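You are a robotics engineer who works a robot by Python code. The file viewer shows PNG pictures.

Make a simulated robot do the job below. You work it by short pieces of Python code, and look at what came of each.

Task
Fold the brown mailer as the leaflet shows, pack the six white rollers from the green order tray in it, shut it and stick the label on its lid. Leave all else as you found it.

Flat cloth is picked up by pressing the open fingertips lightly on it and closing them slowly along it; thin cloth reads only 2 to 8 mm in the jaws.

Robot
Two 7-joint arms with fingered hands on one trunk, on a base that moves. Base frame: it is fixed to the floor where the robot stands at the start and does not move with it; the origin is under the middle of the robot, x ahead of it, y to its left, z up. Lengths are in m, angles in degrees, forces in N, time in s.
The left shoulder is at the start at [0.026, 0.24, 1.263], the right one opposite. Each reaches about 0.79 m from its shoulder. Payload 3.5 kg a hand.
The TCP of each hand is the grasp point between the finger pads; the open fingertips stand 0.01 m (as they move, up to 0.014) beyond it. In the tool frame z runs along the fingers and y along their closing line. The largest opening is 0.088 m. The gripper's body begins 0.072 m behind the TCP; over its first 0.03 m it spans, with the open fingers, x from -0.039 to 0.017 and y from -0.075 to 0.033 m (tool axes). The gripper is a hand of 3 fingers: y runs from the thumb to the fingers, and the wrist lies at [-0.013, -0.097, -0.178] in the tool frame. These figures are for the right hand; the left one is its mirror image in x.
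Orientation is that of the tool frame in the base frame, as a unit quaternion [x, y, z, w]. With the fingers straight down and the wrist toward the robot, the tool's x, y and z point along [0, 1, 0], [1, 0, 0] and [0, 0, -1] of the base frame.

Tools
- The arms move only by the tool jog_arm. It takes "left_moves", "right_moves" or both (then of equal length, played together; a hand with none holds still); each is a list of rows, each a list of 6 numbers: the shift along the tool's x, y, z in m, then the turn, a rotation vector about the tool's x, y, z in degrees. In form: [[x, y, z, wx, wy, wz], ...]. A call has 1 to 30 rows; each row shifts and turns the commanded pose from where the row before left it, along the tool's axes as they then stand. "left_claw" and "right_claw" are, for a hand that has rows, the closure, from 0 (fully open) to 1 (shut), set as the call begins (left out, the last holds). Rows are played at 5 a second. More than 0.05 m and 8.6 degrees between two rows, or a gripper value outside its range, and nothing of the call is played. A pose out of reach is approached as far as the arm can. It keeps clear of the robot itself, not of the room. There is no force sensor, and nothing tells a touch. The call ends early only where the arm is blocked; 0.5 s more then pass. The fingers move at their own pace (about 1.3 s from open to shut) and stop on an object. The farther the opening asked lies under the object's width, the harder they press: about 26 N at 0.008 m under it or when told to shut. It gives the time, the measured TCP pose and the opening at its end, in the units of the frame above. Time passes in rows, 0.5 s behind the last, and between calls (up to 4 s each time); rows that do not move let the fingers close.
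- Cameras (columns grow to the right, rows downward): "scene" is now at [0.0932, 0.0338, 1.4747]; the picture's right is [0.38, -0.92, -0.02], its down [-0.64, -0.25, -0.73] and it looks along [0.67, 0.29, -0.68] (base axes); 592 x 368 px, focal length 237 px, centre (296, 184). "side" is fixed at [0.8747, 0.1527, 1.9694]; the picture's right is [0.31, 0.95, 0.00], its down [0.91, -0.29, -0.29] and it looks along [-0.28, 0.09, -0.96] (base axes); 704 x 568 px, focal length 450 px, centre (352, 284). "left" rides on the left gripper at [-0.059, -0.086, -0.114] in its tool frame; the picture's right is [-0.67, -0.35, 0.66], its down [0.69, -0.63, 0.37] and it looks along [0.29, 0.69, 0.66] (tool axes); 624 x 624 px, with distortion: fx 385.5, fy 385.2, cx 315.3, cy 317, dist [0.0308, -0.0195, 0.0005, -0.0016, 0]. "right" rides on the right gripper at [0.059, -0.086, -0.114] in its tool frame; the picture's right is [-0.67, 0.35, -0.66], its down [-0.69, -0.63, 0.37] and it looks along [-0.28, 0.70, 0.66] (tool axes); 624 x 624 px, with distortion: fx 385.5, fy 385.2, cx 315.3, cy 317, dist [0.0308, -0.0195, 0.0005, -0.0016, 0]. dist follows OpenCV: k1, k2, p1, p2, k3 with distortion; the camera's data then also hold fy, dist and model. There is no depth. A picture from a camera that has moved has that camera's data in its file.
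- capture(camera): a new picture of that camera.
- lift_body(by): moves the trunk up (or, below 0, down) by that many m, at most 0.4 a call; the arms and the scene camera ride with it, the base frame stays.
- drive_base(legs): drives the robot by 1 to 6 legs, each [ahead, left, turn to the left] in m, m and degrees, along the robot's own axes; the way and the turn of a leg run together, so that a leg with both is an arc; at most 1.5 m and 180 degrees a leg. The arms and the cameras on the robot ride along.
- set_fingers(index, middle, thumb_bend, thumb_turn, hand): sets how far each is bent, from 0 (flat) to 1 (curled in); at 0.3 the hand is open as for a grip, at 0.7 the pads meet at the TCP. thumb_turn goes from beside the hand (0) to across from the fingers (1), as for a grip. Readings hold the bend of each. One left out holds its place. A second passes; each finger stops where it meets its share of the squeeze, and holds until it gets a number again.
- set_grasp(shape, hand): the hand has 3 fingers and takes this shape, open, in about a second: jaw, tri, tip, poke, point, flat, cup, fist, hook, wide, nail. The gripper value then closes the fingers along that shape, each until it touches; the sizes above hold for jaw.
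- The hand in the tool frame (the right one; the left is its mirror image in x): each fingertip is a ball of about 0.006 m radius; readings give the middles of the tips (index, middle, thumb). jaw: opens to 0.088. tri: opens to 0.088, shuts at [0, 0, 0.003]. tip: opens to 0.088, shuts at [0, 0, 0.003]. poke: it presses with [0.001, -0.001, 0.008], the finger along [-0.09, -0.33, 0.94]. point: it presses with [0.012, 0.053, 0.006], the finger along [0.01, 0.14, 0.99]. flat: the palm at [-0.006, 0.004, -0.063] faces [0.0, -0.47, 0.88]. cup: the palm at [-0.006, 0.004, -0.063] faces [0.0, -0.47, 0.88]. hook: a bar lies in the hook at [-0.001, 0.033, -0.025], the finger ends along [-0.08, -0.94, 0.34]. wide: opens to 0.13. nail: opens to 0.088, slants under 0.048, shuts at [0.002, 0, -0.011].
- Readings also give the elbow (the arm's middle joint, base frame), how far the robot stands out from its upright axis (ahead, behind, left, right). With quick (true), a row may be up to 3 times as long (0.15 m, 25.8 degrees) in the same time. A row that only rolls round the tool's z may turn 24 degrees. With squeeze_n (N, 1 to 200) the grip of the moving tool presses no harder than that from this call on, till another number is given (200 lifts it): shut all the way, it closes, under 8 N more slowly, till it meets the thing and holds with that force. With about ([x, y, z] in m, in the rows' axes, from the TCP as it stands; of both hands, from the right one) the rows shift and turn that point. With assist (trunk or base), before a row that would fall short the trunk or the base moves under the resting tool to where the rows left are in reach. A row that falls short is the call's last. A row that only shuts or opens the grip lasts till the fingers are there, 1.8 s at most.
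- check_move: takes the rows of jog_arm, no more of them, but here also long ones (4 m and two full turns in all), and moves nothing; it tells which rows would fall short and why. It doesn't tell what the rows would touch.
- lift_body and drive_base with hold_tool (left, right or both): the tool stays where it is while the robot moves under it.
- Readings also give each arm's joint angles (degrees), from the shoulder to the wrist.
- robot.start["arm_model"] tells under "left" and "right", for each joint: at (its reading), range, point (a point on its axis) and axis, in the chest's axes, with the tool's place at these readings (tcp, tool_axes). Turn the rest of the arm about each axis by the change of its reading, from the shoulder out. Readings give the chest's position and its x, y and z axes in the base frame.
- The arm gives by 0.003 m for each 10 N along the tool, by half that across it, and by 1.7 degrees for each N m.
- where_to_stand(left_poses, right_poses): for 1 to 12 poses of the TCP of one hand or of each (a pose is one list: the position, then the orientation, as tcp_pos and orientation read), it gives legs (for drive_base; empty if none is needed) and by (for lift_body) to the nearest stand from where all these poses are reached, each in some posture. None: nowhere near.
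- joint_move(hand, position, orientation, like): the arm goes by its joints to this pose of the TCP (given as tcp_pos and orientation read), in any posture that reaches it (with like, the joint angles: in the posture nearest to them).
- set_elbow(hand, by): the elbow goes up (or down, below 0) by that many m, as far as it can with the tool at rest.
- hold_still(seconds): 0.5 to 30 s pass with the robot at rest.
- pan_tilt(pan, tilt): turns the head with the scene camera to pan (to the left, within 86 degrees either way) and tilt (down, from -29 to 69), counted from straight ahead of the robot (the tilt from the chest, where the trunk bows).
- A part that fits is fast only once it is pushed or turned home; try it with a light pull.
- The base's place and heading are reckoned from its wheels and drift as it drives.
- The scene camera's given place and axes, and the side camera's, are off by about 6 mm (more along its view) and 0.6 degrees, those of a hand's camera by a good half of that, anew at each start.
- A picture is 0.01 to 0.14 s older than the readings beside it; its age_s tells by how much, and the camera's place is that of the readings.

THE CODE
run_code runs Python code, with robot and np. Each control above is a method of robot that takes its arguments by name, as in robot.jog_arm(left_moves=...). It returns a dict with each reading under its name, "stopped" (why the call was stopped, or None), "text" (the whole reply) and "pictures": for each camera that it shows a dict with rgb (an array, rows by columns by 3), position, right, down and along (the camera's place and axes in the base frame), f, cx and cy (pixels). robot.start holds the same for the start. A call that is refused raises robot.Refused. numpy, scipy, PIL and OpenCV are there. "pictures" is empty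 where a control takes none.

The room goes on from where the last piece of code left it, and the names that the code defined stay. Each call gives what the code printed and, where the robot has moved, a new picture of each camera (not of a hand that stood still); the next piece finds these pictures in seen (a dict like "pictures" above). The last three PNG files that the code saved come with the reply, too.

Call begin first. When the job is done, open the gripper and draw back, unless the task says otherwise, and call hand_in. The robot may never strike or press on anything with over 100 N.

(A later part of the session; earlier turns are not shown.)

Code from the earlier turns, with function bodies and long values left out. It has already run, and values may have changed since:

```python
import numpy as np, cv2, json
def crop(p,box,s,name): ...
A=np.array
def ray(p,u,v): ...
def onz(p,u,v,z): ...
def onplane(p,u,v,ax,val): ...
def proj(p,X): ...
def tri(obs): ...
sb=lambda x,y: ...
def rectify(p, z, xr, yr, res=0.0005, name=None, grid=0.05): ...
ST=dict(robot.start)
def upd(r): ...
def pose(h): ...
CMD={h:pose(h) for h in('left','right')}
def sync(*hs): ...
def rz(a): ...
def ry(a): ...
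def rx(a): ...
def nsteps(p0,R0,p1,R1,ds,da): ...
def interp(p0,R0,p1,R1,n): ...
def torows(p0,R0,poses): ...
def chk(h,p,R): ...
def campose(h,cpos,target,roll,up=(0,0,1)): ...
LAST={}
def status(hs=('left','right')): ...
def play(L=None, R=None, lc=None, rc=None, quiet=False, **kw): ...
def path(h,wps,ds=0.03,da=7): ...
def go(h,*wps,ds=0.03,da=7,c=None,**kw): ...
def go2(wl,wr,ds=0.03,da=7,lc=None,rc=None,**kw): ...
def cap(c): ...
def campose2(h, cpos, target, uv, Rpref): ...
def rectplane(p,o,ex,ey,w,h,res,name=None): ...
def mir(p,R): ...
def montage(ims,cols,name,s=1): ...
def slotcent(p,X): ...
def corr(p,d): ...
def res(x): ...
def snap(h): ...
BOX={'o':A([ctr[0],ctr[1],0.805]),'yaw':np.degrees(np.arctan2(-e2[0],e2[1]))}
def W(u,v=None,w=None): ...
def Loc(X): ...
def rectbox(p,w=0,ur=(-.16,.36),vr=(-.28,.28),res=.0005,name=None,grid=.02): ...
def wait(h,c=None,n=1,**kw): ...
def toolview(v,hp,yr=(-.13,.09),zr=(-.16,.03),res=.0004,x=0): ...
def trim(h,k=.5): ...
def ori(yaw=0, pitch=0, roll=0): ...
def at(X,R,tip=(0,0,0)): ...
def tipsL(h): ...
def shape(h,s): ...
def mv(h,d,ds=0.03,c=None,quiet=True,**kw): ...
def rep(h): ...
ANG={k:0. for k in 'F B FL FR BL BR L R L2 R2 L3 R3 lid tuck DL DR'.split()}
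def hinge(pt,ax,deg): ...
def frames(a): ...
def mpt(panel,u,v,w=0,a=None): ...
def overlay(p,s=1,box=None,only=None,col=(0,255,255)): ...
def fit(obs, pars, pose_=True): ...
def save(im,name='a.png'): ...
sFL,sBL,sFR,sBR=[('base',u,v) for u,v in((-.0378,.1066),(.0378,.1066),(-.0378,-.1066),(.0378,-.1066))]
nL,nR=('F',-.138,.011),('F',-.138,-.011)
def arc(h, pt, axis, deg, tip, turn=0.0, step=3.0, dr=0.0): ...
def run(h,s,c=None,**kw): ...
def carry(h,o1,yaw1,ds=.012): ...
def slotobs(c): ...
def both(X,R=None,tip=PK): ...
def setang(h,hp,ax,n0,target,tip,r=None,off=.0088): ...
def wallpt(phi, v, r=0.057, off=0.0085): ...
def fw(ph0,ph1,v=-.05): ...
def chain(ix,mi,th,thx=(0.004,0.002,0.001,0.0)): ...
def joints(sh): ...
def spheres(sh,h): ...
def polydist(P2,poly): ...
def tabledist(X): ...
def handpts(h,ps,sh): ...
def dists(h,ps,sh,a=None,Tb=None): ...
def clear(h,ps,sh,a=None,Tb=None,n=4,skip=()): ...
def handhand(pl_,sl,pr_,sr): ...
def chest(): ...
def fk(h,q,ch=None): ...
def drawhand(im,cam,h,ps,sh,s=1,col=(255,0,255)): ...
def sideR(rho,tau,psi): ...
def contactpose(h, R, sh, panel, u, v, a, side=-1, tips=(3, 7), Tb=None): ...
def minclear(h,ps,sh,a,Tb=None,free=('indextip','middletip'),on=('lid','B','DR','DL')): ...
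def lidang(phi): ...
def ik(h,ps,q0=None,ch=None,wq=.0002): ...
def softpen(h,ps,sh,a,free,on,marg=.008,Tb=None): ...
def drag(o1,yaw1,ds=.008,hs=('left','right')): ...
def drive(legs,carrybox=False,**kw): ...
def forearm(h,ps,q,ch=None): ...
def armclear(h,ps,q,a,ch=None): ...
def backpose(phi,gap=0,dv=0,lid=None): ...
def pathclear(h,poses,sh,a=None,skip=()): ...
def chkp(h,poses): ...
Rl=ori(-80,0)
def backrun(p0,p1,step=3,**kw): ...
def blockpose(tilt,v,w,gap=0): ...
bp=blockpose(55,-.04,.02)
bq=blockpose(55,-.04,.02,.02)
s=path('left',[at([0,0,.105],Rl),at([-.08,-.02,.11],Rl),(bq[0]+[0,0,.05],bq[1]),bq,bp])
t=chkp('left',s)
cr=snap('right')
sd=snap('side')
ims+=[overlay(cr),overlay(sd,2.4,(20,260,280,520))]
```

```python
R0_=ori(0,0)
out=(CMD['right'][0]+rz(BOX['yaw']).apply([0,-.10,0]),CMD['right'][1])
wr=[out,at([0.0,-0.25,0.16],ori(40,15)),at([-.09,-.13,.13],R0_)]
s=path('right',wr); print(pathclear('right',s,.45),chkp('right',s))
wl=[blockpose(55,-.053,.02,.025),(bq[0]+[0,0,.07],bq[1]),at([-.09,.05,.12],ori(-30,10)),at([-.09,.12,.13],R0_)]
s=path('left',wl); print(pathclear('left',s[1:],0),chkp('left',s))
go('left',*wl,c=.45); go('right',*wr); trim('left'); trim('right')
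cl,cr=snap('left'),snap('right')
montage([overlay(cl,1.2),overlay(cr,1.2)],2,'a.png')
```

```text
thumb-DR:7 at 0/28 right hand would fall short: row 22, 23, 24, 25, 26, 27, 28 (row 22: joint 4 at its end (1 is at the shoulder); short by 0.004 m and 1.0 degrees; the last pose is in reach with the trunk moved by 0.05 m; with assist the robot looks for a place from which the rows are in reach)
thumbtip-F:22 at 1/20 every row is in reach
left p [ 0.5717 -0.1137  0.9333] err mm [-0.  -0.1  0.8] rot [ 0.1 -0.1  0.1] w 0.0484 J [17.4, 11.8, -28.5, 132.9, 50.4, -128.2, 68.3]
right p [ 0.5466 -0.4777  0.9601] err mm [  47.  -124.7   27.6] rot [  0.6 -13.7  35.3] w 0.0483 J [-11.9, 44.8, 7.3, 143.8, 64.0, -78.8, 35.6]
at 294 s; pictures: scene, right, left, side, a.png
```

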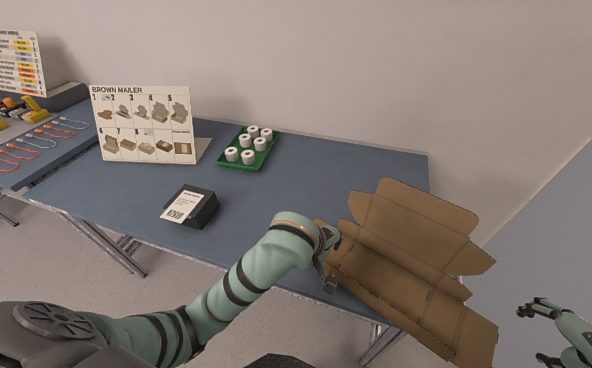

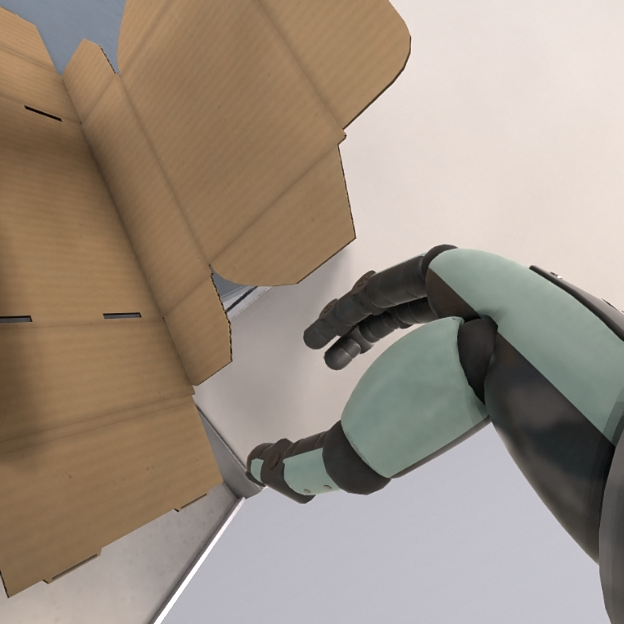

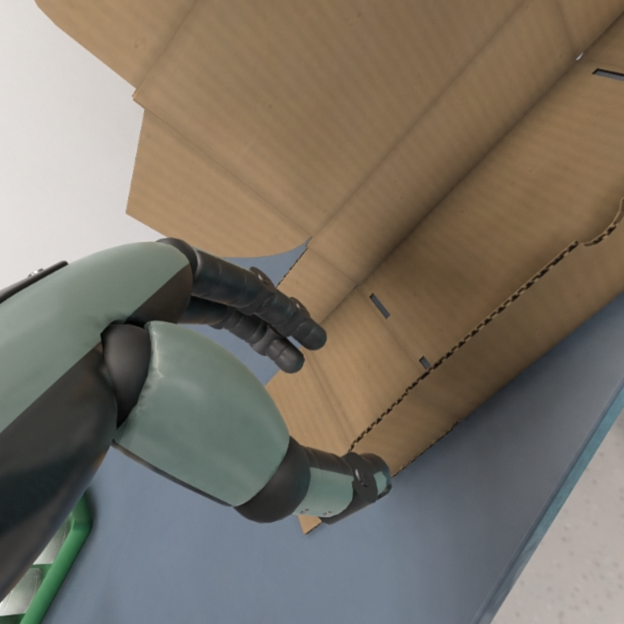

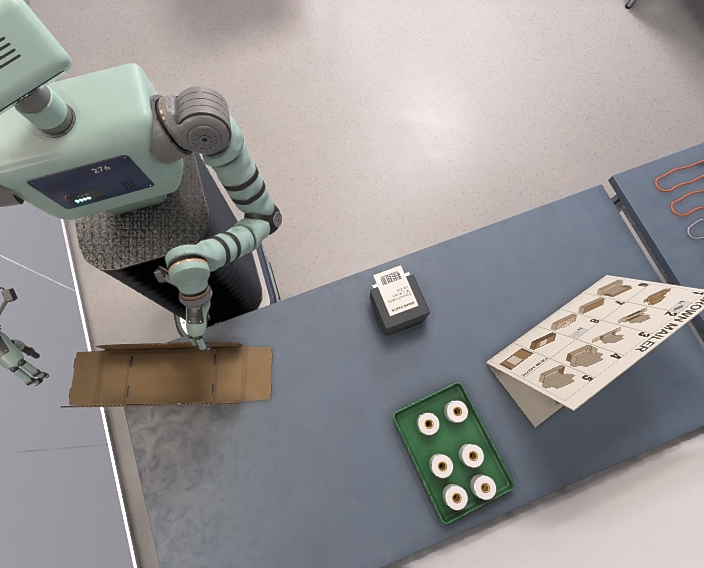

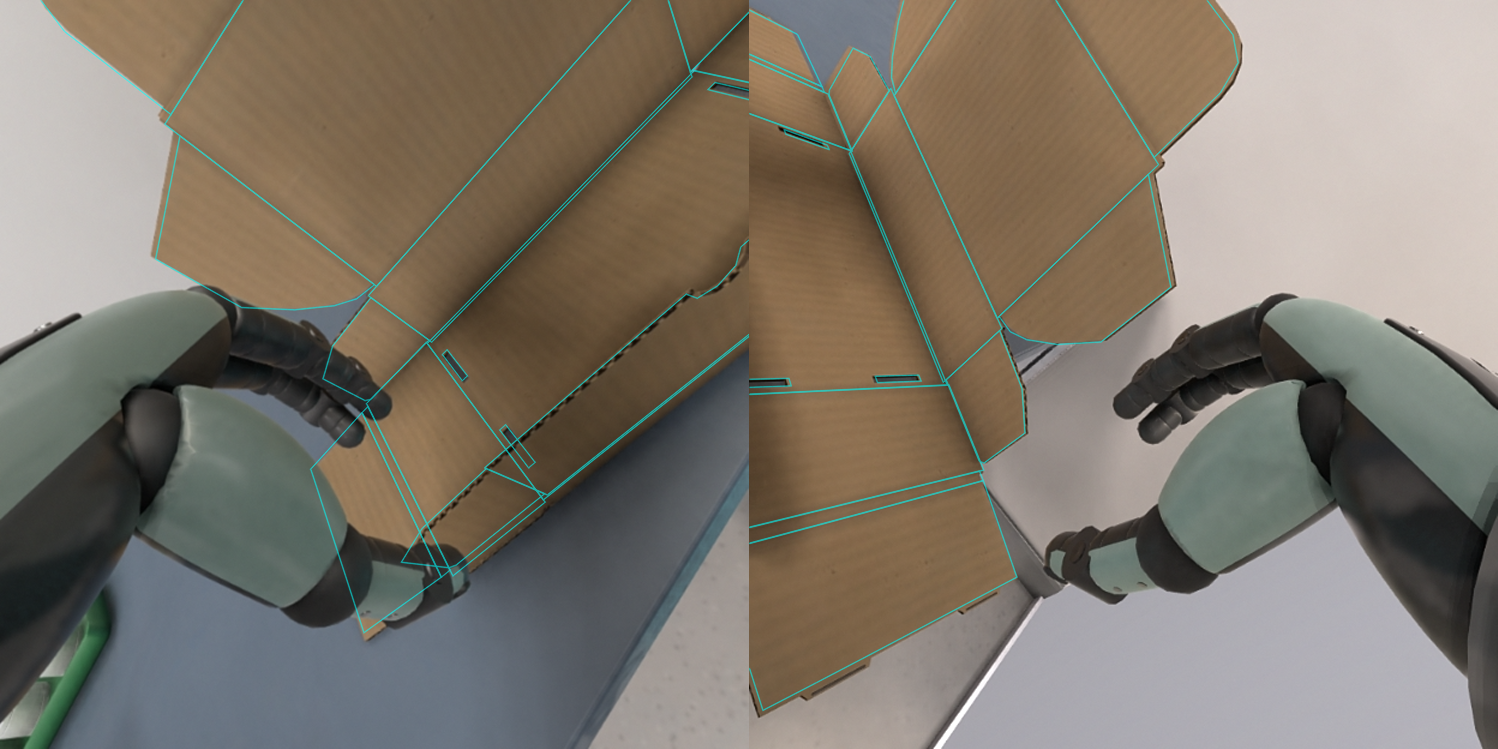

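```python
print(ST['text'][:300])
class Short(Exception): pass
def play(L=None,R=None,lc=None,rc=None,quiet=False,**kw):
    seq={h:list(s) for h,s in(('left',L),('right',R)) if s}
    n=max(len(s) for s in seq.values())
    for s in seq.values(): s+= [s[-1]]*(n-len(s))
    cl_={'left':lc,'right':rc}
    for i in range(0,n,30):
        a=dict(kw)
        for h,s in seq.items():
            a[h+'_moves']=torows(*CMD[h],s[i:i+30])
            if cl_[h] is not None: a[h+'_claw']=float(cl_[h])
        r=upd(robot.jog_arm(**a)); LAST.update(r['pictures'])
        for h,s in seq.items(): CMD[h]=(A(s[min(i+29,n-1)][0],float),s[min(i+29,n-1)][1])
        bad=[h for h in seq if np.linalg.norm(pose(h)[0]-CMD[h][0])>.014 or (pose(h)[1]*CMD[h][1].inv()).magnitude()>.08]
        if r['stopped'] or bad or 'short' in r['text']:
            print('STOPPED:',r['stopped'],[l for l in r['text'].split('\n') if 'short' in l or 'block' in l]); status(list(seq)); sync(*seq); raise Short()
    if not quiet: status(list(seq))
    return True
sync()
drive([[-0.11,0,0]])
go2([at([-.10,.12,.13],R0_)],[at([-.10,-.12,.13],R0_)]); trim('left'); trim('right')
cl,cr=snap('left'),snap('right')
montage([overlay(cl,1.2),overlay(cr,1.2)],2,'a.png')
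```

```text
t: 293.8
left_tcp_pos: [0.5718, -0.114, 0.9311]
left_orientation: [0.803, 0.597, 0.002, -0.002]
left_grip_width: 0.0484
left_shape: jaw
left_bend: [0.47, 0.48, 0.48, 0.99]
left_fingertips: [[-0.0049, 0.0309, 0.0035], [0.0095, 0.0304, 0.0025], [-0.0007, -0.0296, 0.0021]]
left_joint angles: [17.5, 11.
base [ 0.0871 -0.2006 -0.1   ] None
STOPPED: None ['right hand out of reach, approached as far as the arm can: row 1 (row 1: joint 4 at its end (1 is at the shoulder); short by 0.017 m and 4.0 degrees)']
left p [ 0.4793 -0.1141  0.9302] err mm [-82.9  -3.4  -2.3] rot [ 0.2 -0.  -0.3] w 0.0484 J [19.7, 12.3, -27.2, 129.9, 50.8, -126.2, 66.9]
right p [ 0.4408 -0.4725  0.9577] err mm [ -52.1 -132.    25.2] rot [  1.  -12.9  33.3] w 0.0483 J [-10.3, 56.4, 0.5, 144.0, 57.4, -72.1, 47.6]
Traceback (most recent call last):
  File "code61", line 23, in <module>
    go2([at([-.10,.12,.13],R0_)],[at([-.10,-.12,.13],R0_)]); trim('left'); trim('right')
    ~~~^^^^^^^^^^^^^^^^^^^^^^^^^^^^^^^^^^^^^^^^^^^^^^^^^^^^
  File "code5", line 45, in go2
    return play(out['left'],out['right'],lc,rc,**kw)
  File "code61", line 18, in play
    print('STOPPED:',r['stopped'],[l for l in r['text'].split('\n') if 'short' in l or 'block' in l]); status(list(seq)); sync(*seq); raise Short()
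                                                                                                                                      ^^^^^^^^^^^^^
Short
at 297 s; pictures: scene, right, left, side
```

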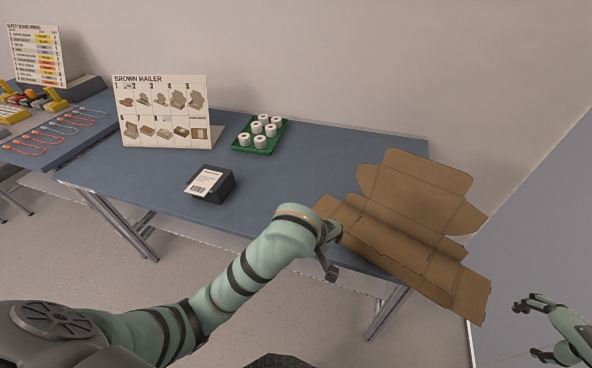

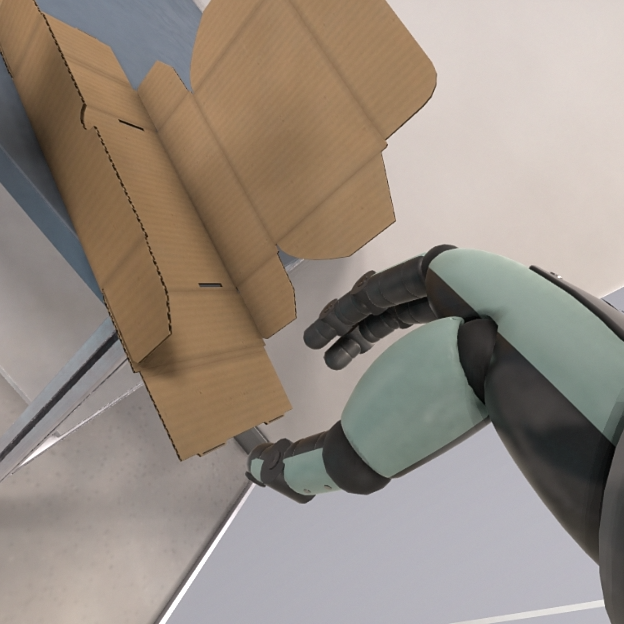

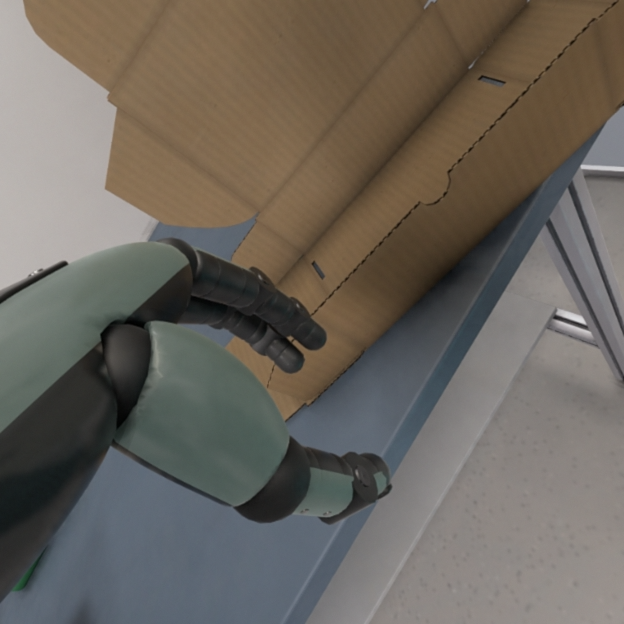

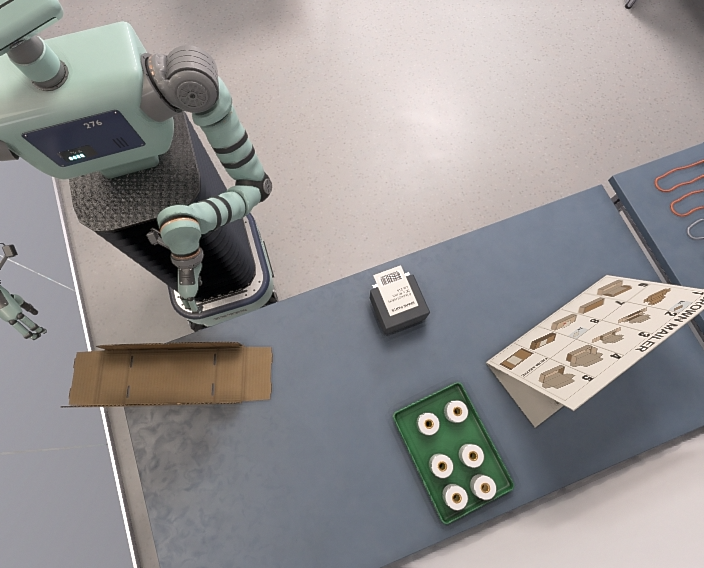

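```python
print(ST['right_elbow'])
go('right',CMD['right'][0]+A([0.08,0,0])); trim('right',.8); print(ST['right_elbow'])
s=path('right',[at([-.08,-.12,.13],R0_)]); print(chkp('right',s),pathclear('right',s,.45))
go2([at([-.10,.12,.13],R0_)],[at([-.08,-.12,.13],R0_)]); trim('left'); trim('right'); print(ST['right_elbow'])
cl,cr=snap('left'),snap('right')
montage([overlay(cl,1.2),overlay(cr,1.2)],2,'a.png')
```

```text
[0.0917, -0.6871, 1.0416]
right p [ 0.5211 -0.4724  0.9573] err mm [ 0.3  0.1 -0.4] rot [-0.1  0.1 -0. ] w 0.0483 J [7.1, 55.8, -7.8, 130.0, 60.7, -73.0, 46.0]
[0.1682, -0.6847, 1.0393]
every row is in reach indextip-F:59 at 5/6
left p [ 0.5595 -0.1119  0.935 ] err mm [-2.7 -1.2  2.5] rot [-0.3 -0.   0.2] w 0.0484 J [30.3, 13.6, -22.3, 114.0, 51.7, -115.9, 59.9]
right p [ 0.5125 -0.3461  0.9318] err mm [ 0.4  0.2 -0.7] rot [-0.1 -0.2  0.1] w 0.0483 J [24.8, 18.1, -27.8, 125.8, 52.7, -143.2, 106.7]
[0.2557, -0.5071, 0.9479]
at 300 s; pictures: scene, right, left, side, a.png
```

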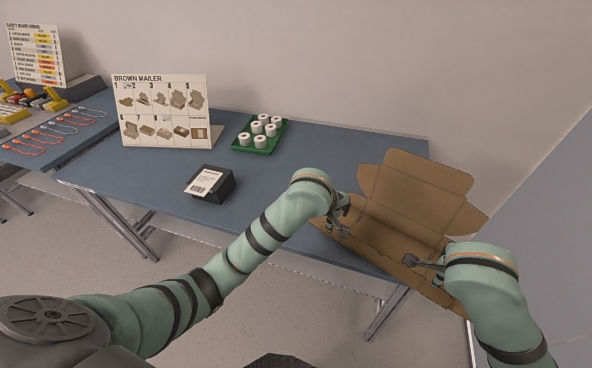

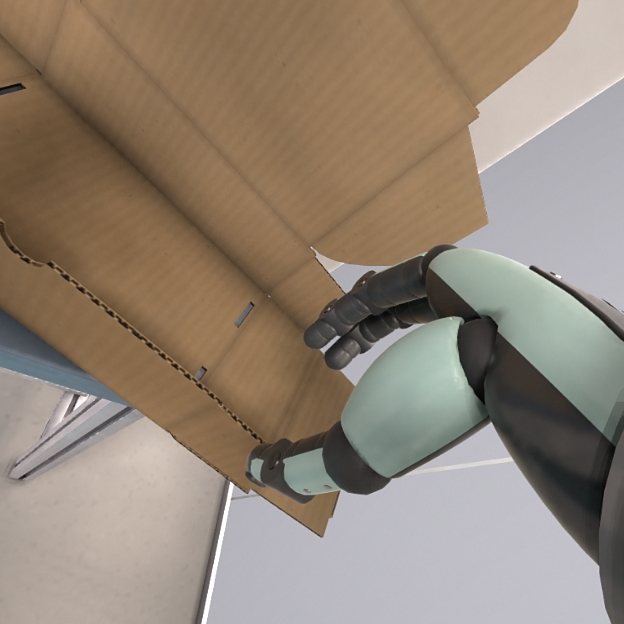

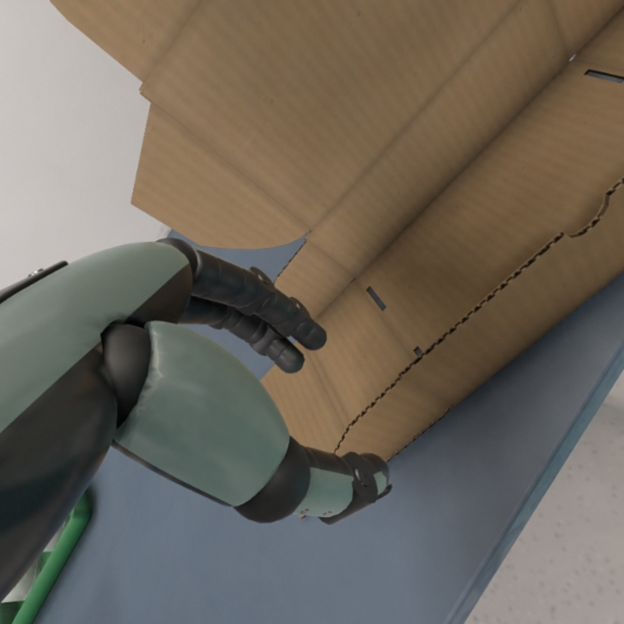

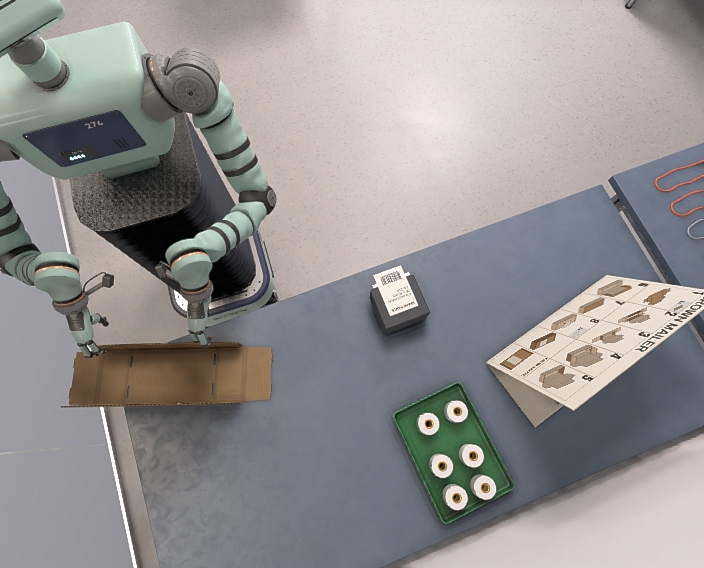

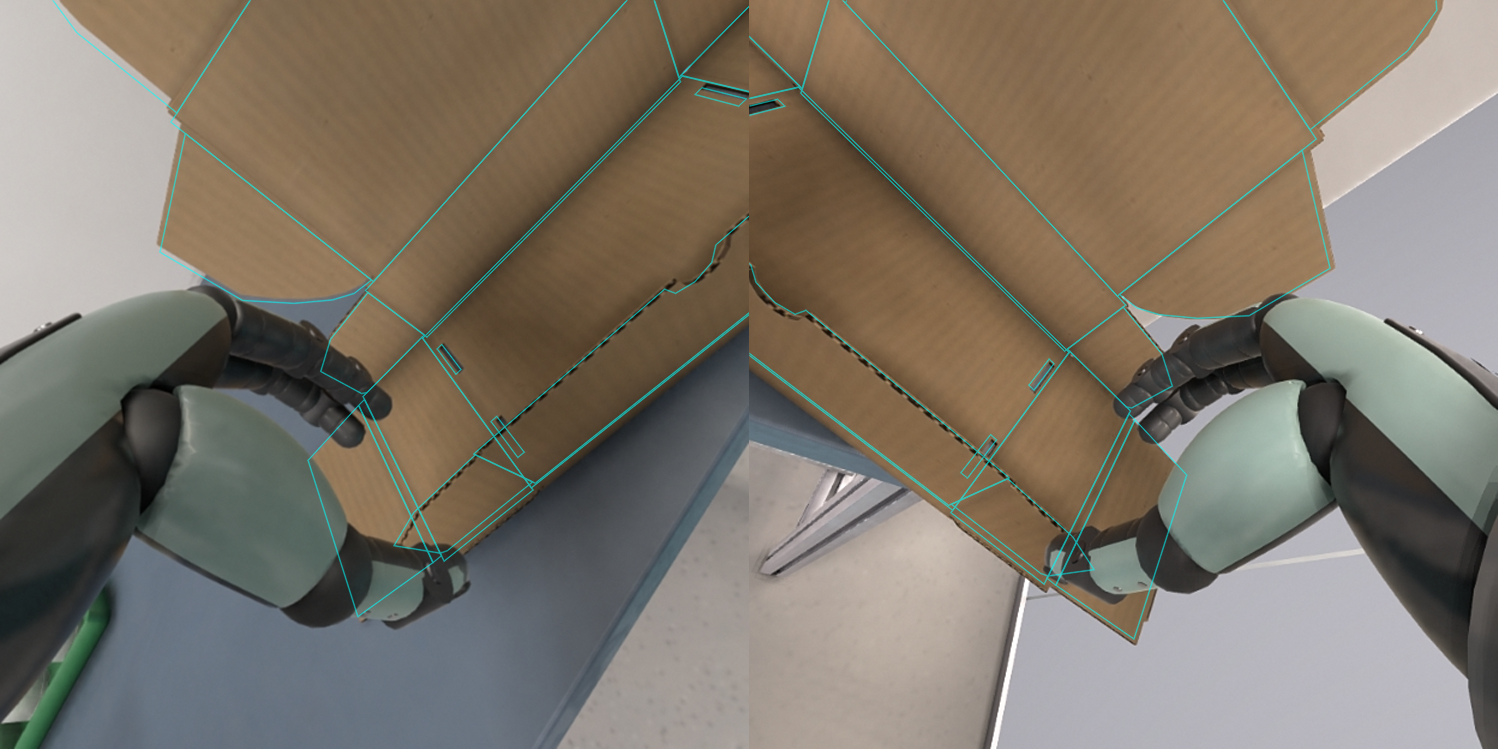

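```python
def pinchfront():
    R=ori(0,0)
    go2([at([-.0712,.094,.10],R)],[at([-.0712,-.094,.10],R)],lc=.55,rc=.55,quiet=True); trim('left'); trim('right')
    go2([at([-.0712,.094,.048],R)],[at([-.0712,-.094,.048],R)],ds=.015,quiet=True)
    play([CMD['left']]*3,[CMD['right']]*3,1,1,squeeze_n=8,quiet=True); rep('left'); rep('right')
def letgo():
    R=ori(0,0)
    play([CMD['left']]*3,[CMD['right']]*3,.45,.45,quiet=True)
    go2([at([-.0712,.094,.10],R),at([-.08,.11,.14],R)],[at([-.0712,-.094,.10],R),at([-.08,-.11,.14],R)],quiet=True); trim('left'); trim('right')
pinchfront()
go2([CMD['left'][0]+[0,0,.001]],[CMD['right'][0]+[0,0,.001]],quiet=True)
drag([0.567,-0.205],3.0)
go2([CMD['left'][0]-[0,0,.001]],[CMD['right'][0]-[0,0,.001]],quiet=True)
letgo()
cl,cr=snap('left'),snap('right')
montage([overlay(cl,1.2),overlay(cr,1.2)],2,'a.png')
```

```text
l cmd [-71.2  94.   48. ] err [1.1 0.2 0.6] tips [[-68.1, 88.1, 45.3], [-66.2, 104.0, 45.3], [-78.4, 94.0, 46.2]] bend [0.7, 0.71, 0.68, 1.0]
r cmd [-71.2 -94.   48. ] err [ 1.1  0.6 -0.5] tips [[-66.7, -88.0, 44.3], [-66.2, -102.6, 43.0], [-77.3, -92.8, 45.1]] bend [0.71, 0.71, 0.68, 1.0]
left p [ 0.4924 -0.1145  0.8529] err mm [1.4 0.4 1.4] rot [-0.1  0.1  0.1] w 0.0 J [16.5, 13.5, -36.5, 117.9, 28.8, -113.2, 82.0]
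right p [ 0.5014 -0.3024  0.852 ] err mm [0.6 0.2 0.5] rot [ 0.2  0.2 -0.2] w 0.0 J [27.6, 31.7, -46.9, 119.0, 41.4, -105.4, 91.5]
at 313 s; pictures: scene, right, left, side, a.png
```

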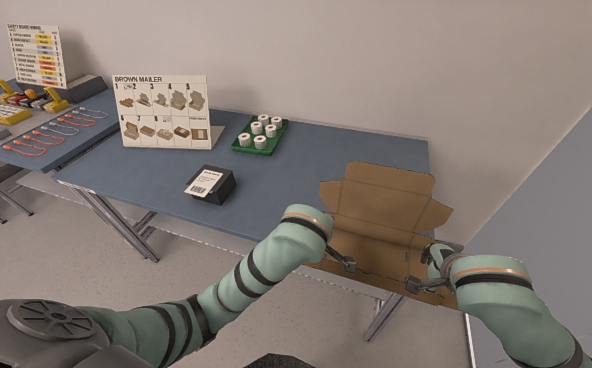

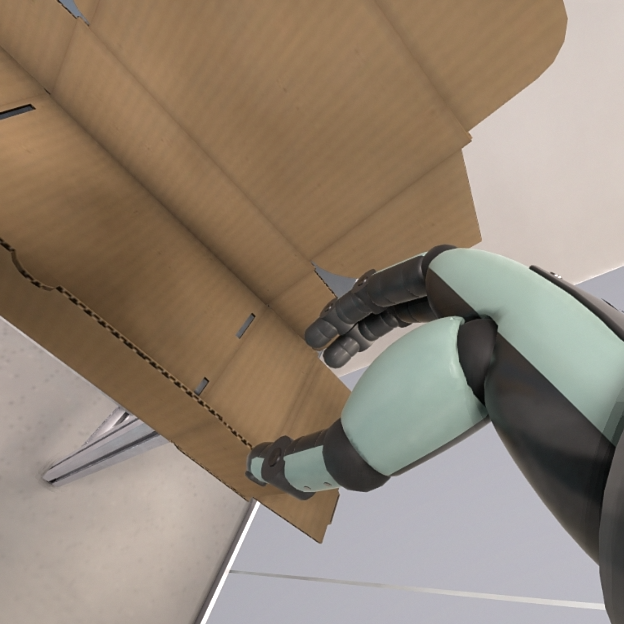

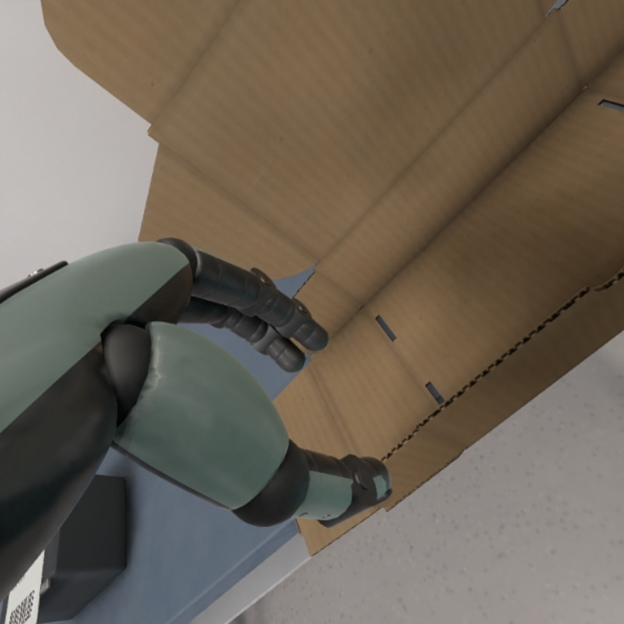

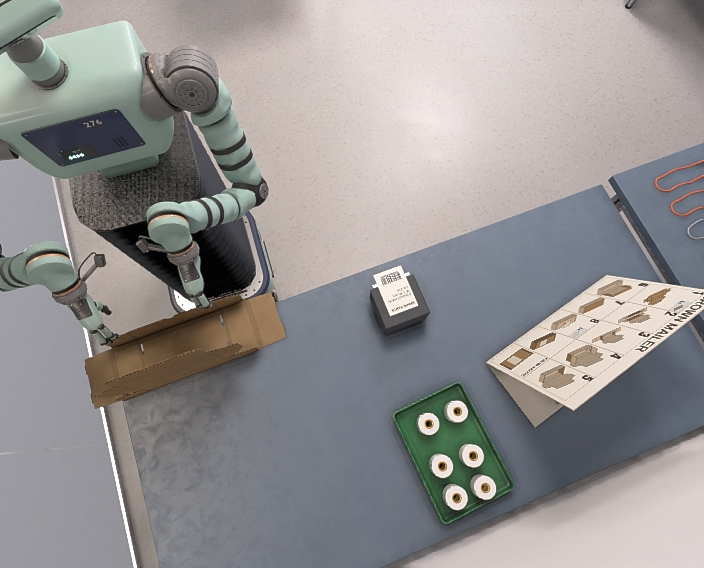

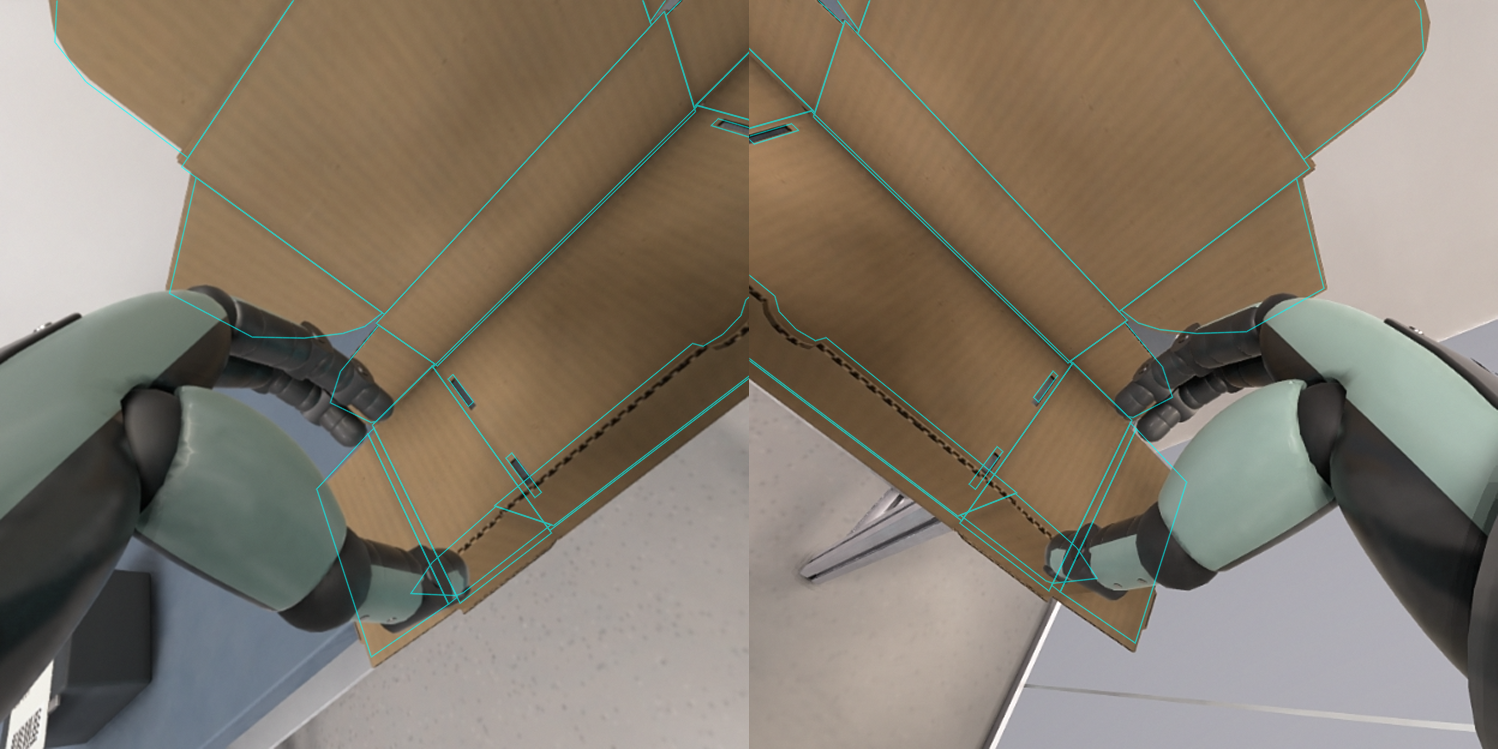

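```python
fit([(cl,sBL,(385,328)),(cr,sBR,(246,325)),(cl,nL,(588,287)),(cr,nR,(59,286)),(cl,('DL',.270,.102),(160,142)),(cr,('DR',.270,-.102),(462,149)),(cl,('L3',-.0655,.252),(312,554)),(cr,('R3',-.0655,-.252),(322,541))],['F','B'])
SG={'left':1,'right':-1}
def earpose(h,which,th,gap=0,r=.047,hh=.040,yaw=None):
    s=SG[h]; k=which+('L' if s>0 else 'R'); a=dict(ANG); a[k]=th; q=1 if which=='B' else -1
    if yaw is None: yaw=np.interp(th,[0,60,135],[85,78,75]) if which=='B' else np.interp(th,[0,60,135],[70,85,90])
    p,R=contactpose(h,ori(-s*yaw,0),0,k,q*(.071+hh),s*(.110+r),a); n=rz(BOX['yaw']).apply(frames(a)[k][:3,2]); return (p-n*gap,R),a
holdL=at([0.003,0.065,.005],ori(-80,0))
for which in 'BF':
    q=None
    for th in(0,30,60,90,115,135):
        ps,a=earpose('right',which,th); q,e,el=ik('right',ps,q)
        if which=='F': a['BR']=90
        print(which,th,clear('right',ps,0,a,n=4,skip=[(f,which+'R') for f in('indextip','middletip')]),handhand(holdL,0,ps,0),q.round(),round(e,3),el.round(2))
```

```text
box [ 0.563  -0.2066  0.8025] 3.13 {'F': 88.2, 'B': 85.3} res [ 1.9 -1.2  0.   0.1 -1.   1.3  1.2  1.9  4.2  1.2 -5.  -1.9  0.5 -1.5 -0.7  0.2]
B 0 index-BR:-3 middle-BR:12 index-DR:20 palm-DR:21 middle/indextip:170 [ 59.  36. -51.  44. 128. -83. -60.] 0.0 [ 0.39 -0.55  1.09]
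B 30 index-BR:-2 middle-BR:10 middle-DR:19 palm-DR:25 middle/indextip:163 [ 53.  43. -51.  61. 124. -76. -52.] 0.0 [ 0.36 -0.59  1.09]
B 60 index-BR:-1 middle-BR:6 middle-DR:25 palm-DR:34 middle/indextip:146 [ 50.  48. -53.  74. 118. -68. -44.] 0.0 [ 0.35 -0.62  1.09]
B 90 middle-BR:-1 index-BR:1 middle-B:33 middle-DR:33 middle/indextip:121 [ 50.  49. -56.  81. 114. -64. -37.] 0.0 [ 0.34 -0.62  1.09]
B 115 middle-BR:-3 index-BR:4 middle-B:32 middle-lid:32 middle/indextip:100 [ 51.  48. -58.  82. 111. -61. -34.] 0.0 [ 0.35 -0.61  1.09]
B 135 middle-BR:-3 index-BR:9 middle-B:26 middle-lid:27 middle/indextip:87 [ 53.  46. -59.  81. 110. -60. -32.] 0.0 [ 0.36 -0.6   1.09]
F 0 middle-FR:-3 index-FR:13 middletip-R:33 indextip-R:37 index/middle:183 [ 22.  59. -36. 110.  97. -65. -22.] 0.0 [ 0.22 -0.68  1.06]
F 30 middle-FR:-4 index-FR:11 middletip-R:33 indextip-R:34 index/middle:173 [ 28.  55. -37. 100. 106. -72. -32.] 0.0 [ 0.26 -0.66  1.05]
F 60 middle-FR:-4 index-FR:7 middletip-R:33 indextip-R:34 middle/middle:152 [ 36.  50. -40.  91. 112. -78. -39.] 0.0 [ 0.29 -0.64  1.05]
F 90 middle-FR:-3 index-FR:1 middle-BR:20 middletip-BR:21 middle/middle:124 [ 40.  47. -43.  88. 112. -78. -39.] 0.0 [ 0.31 -0.62  1.05]
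F 115 index-FR:0 middle-FR:3 middletip-BR:22 middle-BR:23 middle/middle:107 [ 42.  46. -46.  87. 112. -77. -38.] 0.0 [ 0.32 -0.61  1.06]
F 135 index-FR:0 middle-FR:7 index-F:26 indextip-F:28 middle/middle:96 [ 43.  45. -47.  88. 111. -77. -38.] 0.0 [ 0.33 -0.61  1.05]
at 313 s; pictures: none, as the robot has not moved
```

```python
def earpose(h,which,th,gap=0,r=.047,hh=.042,yaw=None):
    s=SG[h]; k=which+('L' if s>0 else 'R'); a=dict(ANG); a[k]=th; q=1 if which=='B' else -1
    if yaw is None: yaw=np.interp(th,[0,60,135],[85,78,72]) if which=='B' else np.interp(th,[0,60,135],[75,82,85])
    p,R=contactpose(h,ori(-s*yaw,8),0,k,q*(.071+hh),s*(.110+r),a); n=rz(BOX['yaw']).apply(frames(a)[k][:3,2])
    p=p-n*.008; d=dists(h,(p,R),0,a)[0][k].min(); p=p+n*d
    return (p-n*gap,R),a
def earrun(h,which,t0,t1,step=5): return run(h,[earpose(h,which,t)[0] for t in np.linspace(t0,t1,int(np.ceil(abs(t1-t0)/step))+1)],quiet=True)
def hold(h,u=0.003,v=0.055,yaw=80,press=.005):
    s=SG[h]; R=ori(-s*yaw,0)
    go(h,at([u-.01,s*v,.11],R),c=0,quiet=True); go(h,at([u,s*v,.02],R),quiet=True); trim(h); go(h,at([u,s*v,press],R),ds=.005,quiet=True); rep(h)
e0=earpose('right','B',0,.008)[0]; eo=(e0[0]+rz(BOX['yaw']).apply([0,-.05,0]),e0[1])
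wr=[at([-.03,-.24,.14],ori(45,5)),(eo[0]+[0,0,.06],eo[1]),eo,e0]
s=path('right',wr); print(pathclear('right',s,0),chkp('right',s))
go('right',wr[0],c=0)
hold('left')
go('right',*wr[1:3]); trim('right'); go('right',e0,ds=.015); print(ST['right_elbow'])
cl,cr=snap('left'),snap('right')
montage([overlay(cl),overlay(cr)],2,'a.png')
```

```text
index-BR:8 at 16/17 right hand would fall short: row 15 (row 15: the arm is stretched; short by 0.017 m and 0.0 degrees; another posture of the arm reaches the last pose; with assist the robot looks for a place from which the rows are in reach)
right p [ 0.5466 -0.4468  0.9426] err mm [0.5 1.1 0.1] rot [ 0.3 -0.  -0.1] w 0.0872 J [22.5, 57.0, -16.8, 111.8, 92.5, -73.6, 6.2]
l cmd [ 3. 55.  5.] err [2.4 0.2 3.9] tips [[9.5, 7.2, 6.3], [23.0, 7.9, 7.2], [-3.0, 104.7, 6.8]] bend [0.31, 0.3, 0.34, 0.98]
STOPPED: None ['right hand out of reach, approached as far as the arm can: row 8 (row 8: the arm is stretched; short by 0.019 m and 0.0 degrees)']
right p [ 0.6701 -0.4551  0.8559] err mm [ 0.3  1.8 19.2] rot [-0.1  0.  -0.1] w 0.0872 J [66.2, 27.9, -26.0, 10.1, 123.5, -101.9, -76.0]
Traceback (most recent call last):
  File "code65", line 17, in <module>
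    go('right',*wr[1:3]); trim('right'); go('right',e0,ds=.015); print(ST['right_elbow'])
    ~~^^^^^^^^^^^^^^^^^^
  File "code5", line 34, in go
    return play(L=s,lc=c,**kw) if h=='left' else play(R=s,rc=c,**kw)
                                                 ~~~~^^^^^^^^^^^^^^^
  File "code61", line 18, in play
    print('STOPPED:',r['stopped'],[l for l in r['text'].split('\n') if 'short' in l or 'block' in l]); status(list(seq)); sync(*seq); raise Short()
                                                                                                                                      ^^^^^^^^^^^^^
Short
at 323 s; pictures: scene, right, left, side
```

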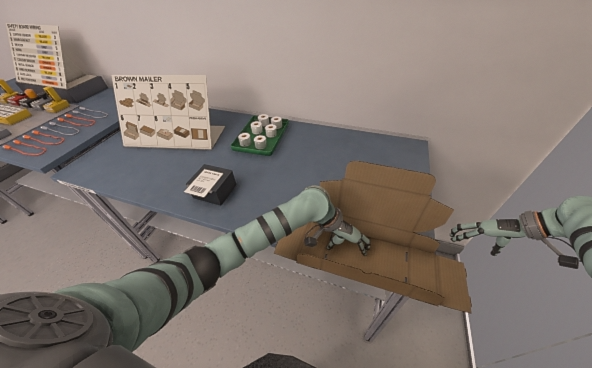

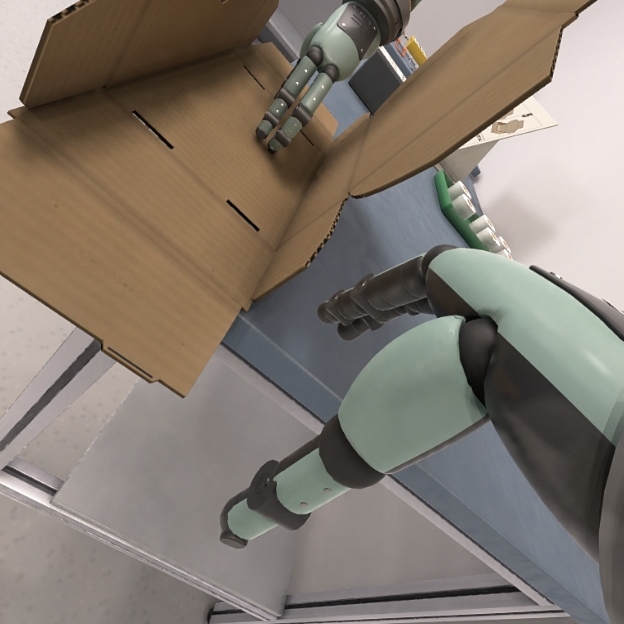

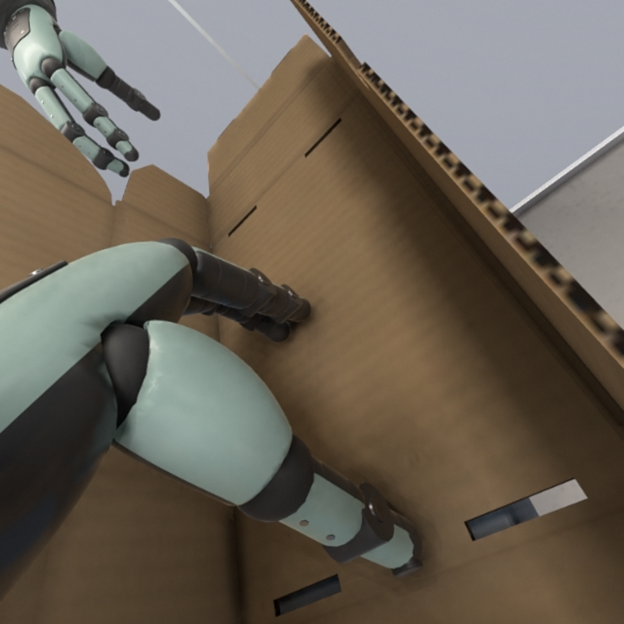

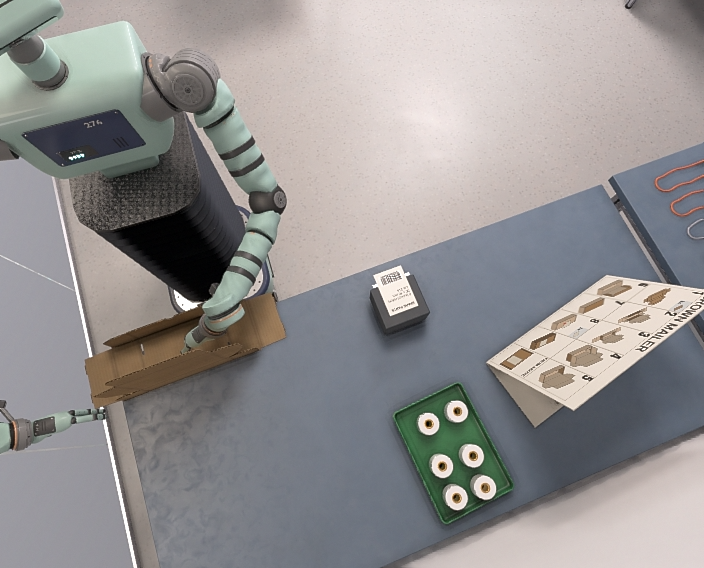

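```python
def safe(h,wps,sh=None,skip=(),**kw):
    s=path(h,wps); t=chkp(h,s)
    if sh is not None: print('clear',pathclear(h,s,sh,skip=skip))
    if not t.startswith('every'): print(t); raise Short()
    go(h,*wps,**kw)
safe('right',[(e0[0]+rz(BOX['yaw']).apply([0,-.025,.012]),e0[1]),e0],0,ds=.012); trim('right')
earrun('right','B',0,65); rep('right'); ANG['BR']=65; a=overlay(snap('left')); a2=overlay(snap('right'))
earrun('right','B',65,130); rep('right'); ANG['BR']=130; b=overlay(snap('left'))
earrun('right','B',130,72); ANG['BR']=88; cl=snap('left'); cr=snap('right')
montage([a,a2,b,overlay(cl),overlay(cr)],3,'a.png',.85)
```

```text
clear index-BR:8 at 1/2
right p [ 0.6667 -0.4069  0.8361] err mm [-0.4  0.  -0.6] rot [-0.1  0.1 -0.1] w 0.0872 J [59.2, 26.1, -25.1, 25.6, 118.3, -95.7, -68.6]
r cmd [  23.7 -187.3   39.4] err [0.3 0.7 0.3] tips [[28.7, -135.7, 44.3], [44.0, -140.6, 43.1], [13.1, -234.9, 32.3]] bend [0.3, 0.3, 0.3, 0.97]
r cmd [  14.1 -134.5   39.8] err [-0.2 -1.3  1.9] tips [[24.1, -86.8, 47.4], [38.2, -91.9, 45.2], [-1.5, -182.8, 34.2]] bend [0.3, 0.3, 0.3, 0.97]
at 335 s; pictures: scene, right, side, a.png
```

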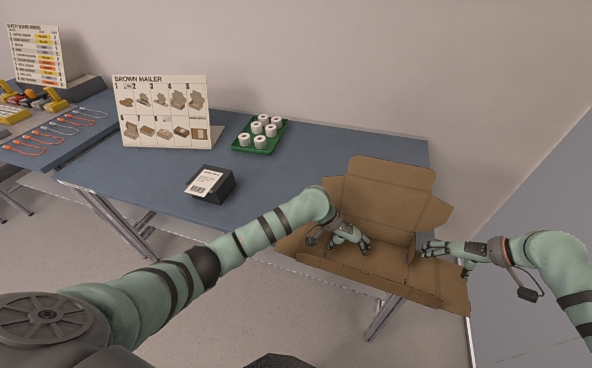

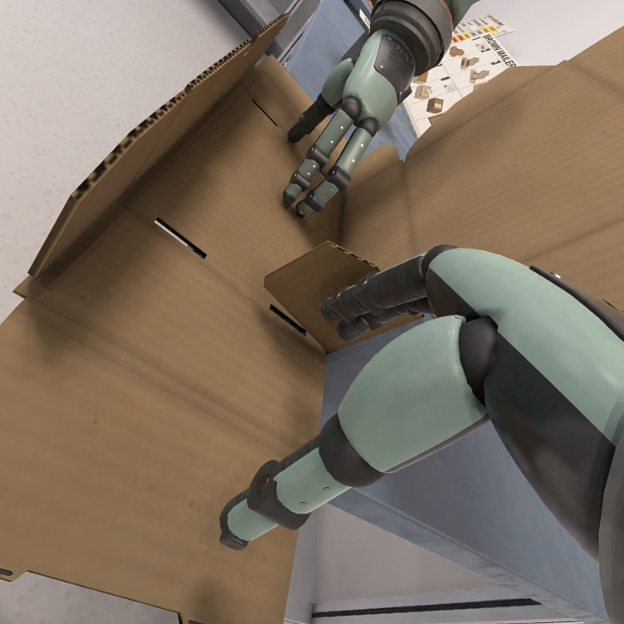

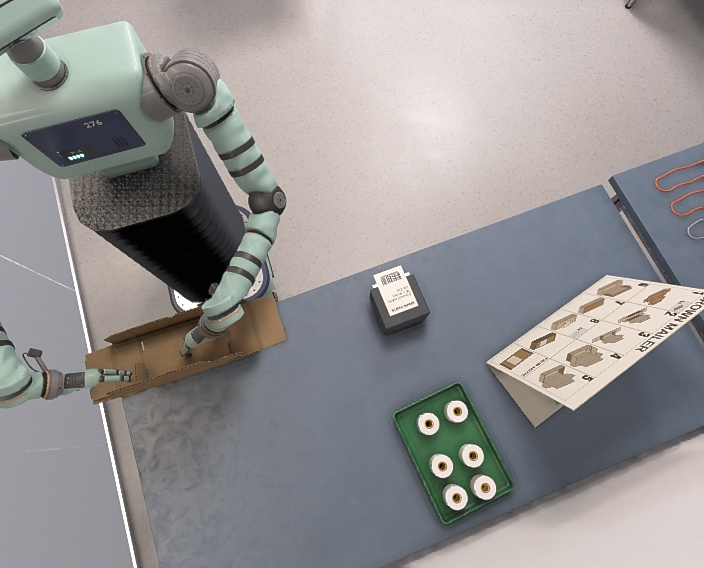

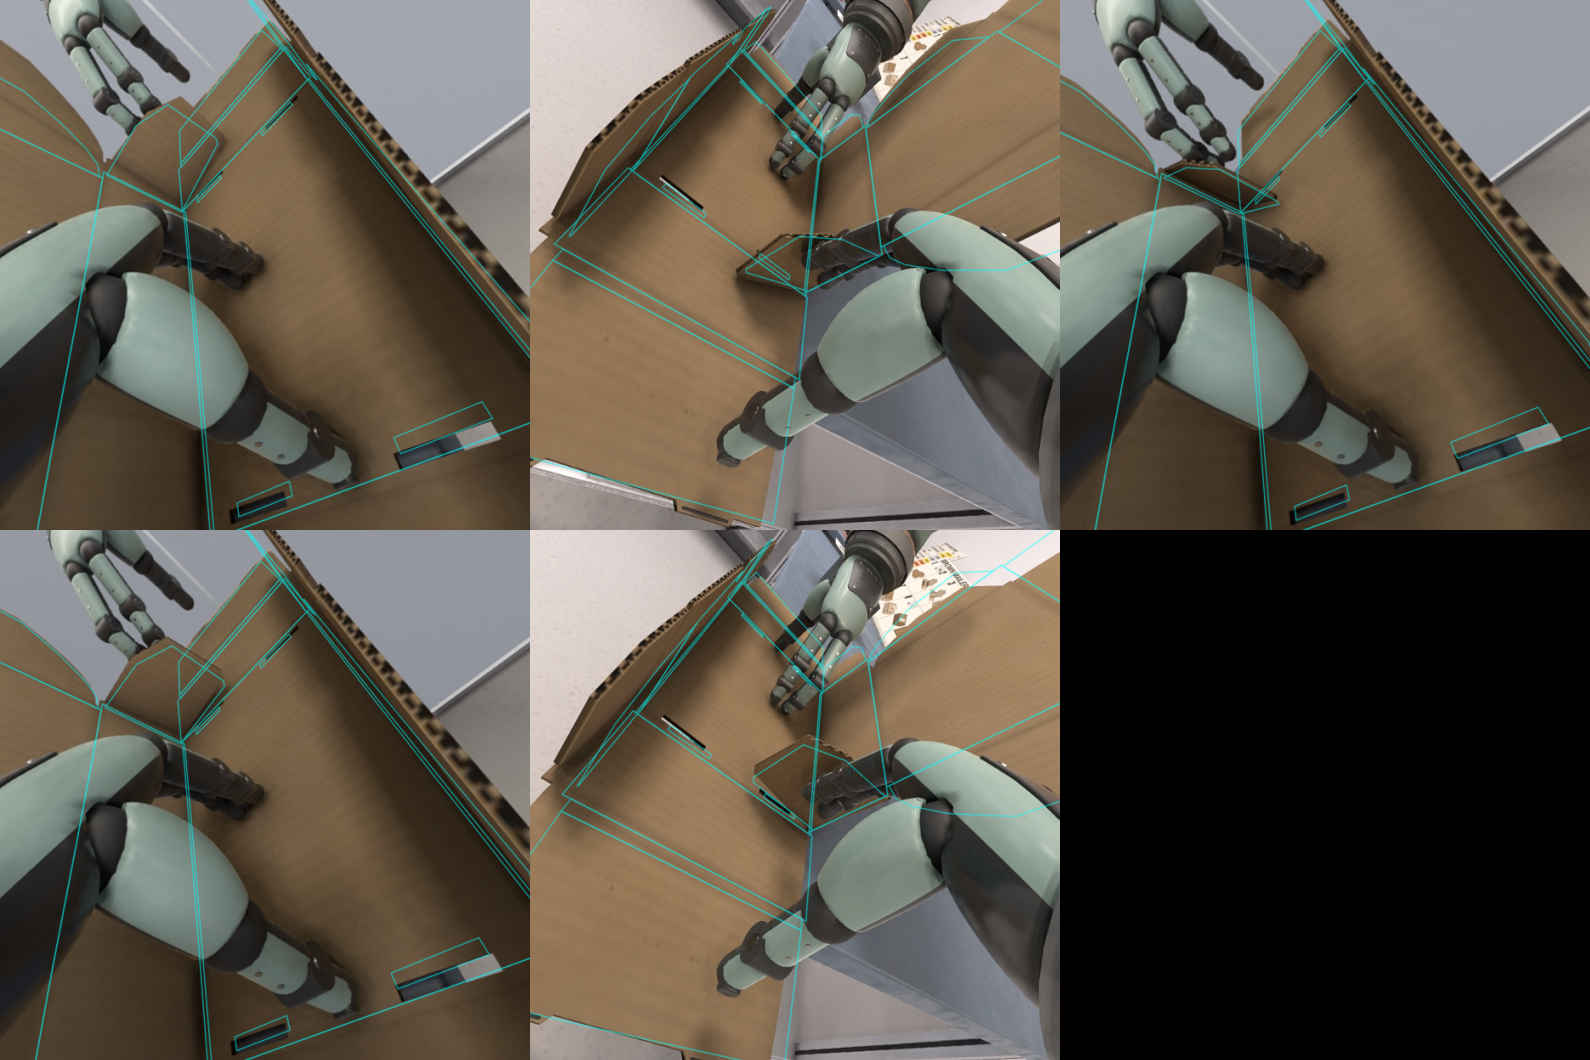

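```python
def zoom(c,box,s=2,name=None,step=20):
    im=cv2.resize(c['rgb'][box[1]:box[3],box[0]:box[2]],None,fx=s,fy=s,interpolation=cv2.INTER_CUBIC)
    im=np.clip(255*(im/255.)**.75,0,255).astype(np.uint8)
    for x in range(-(-box[0]//step)*step,box[2],step):
        X=int((x-box[0]+.5)*s); cv2.line(im,(X,0),(X,6),(0,255,255),1)
        if x%(2*step)==0: cv2.putText(im,str(x),(X-12,18),0,.4,(0,255,255),1)
    for y in range(-(-box[1]//step)*step,box[3],step):
        Y=int((y-box[1]+.5)*s); cv2.line(im,(0,Y),(6,Y),(0,255,255),1)
        if y%(2*step)==0: cv2.putText(im,str(y),(8,Y+4),0,.4,(0,255,255),1)
    if name: save(im,name)
    return im
_=zoom(cl,(0,0,624,624),2,'a.png'); _=zoom(cr,(0,0,624,624),2,'b.png')
```

```text
at 335 s; pictures: a.png, b.png
```

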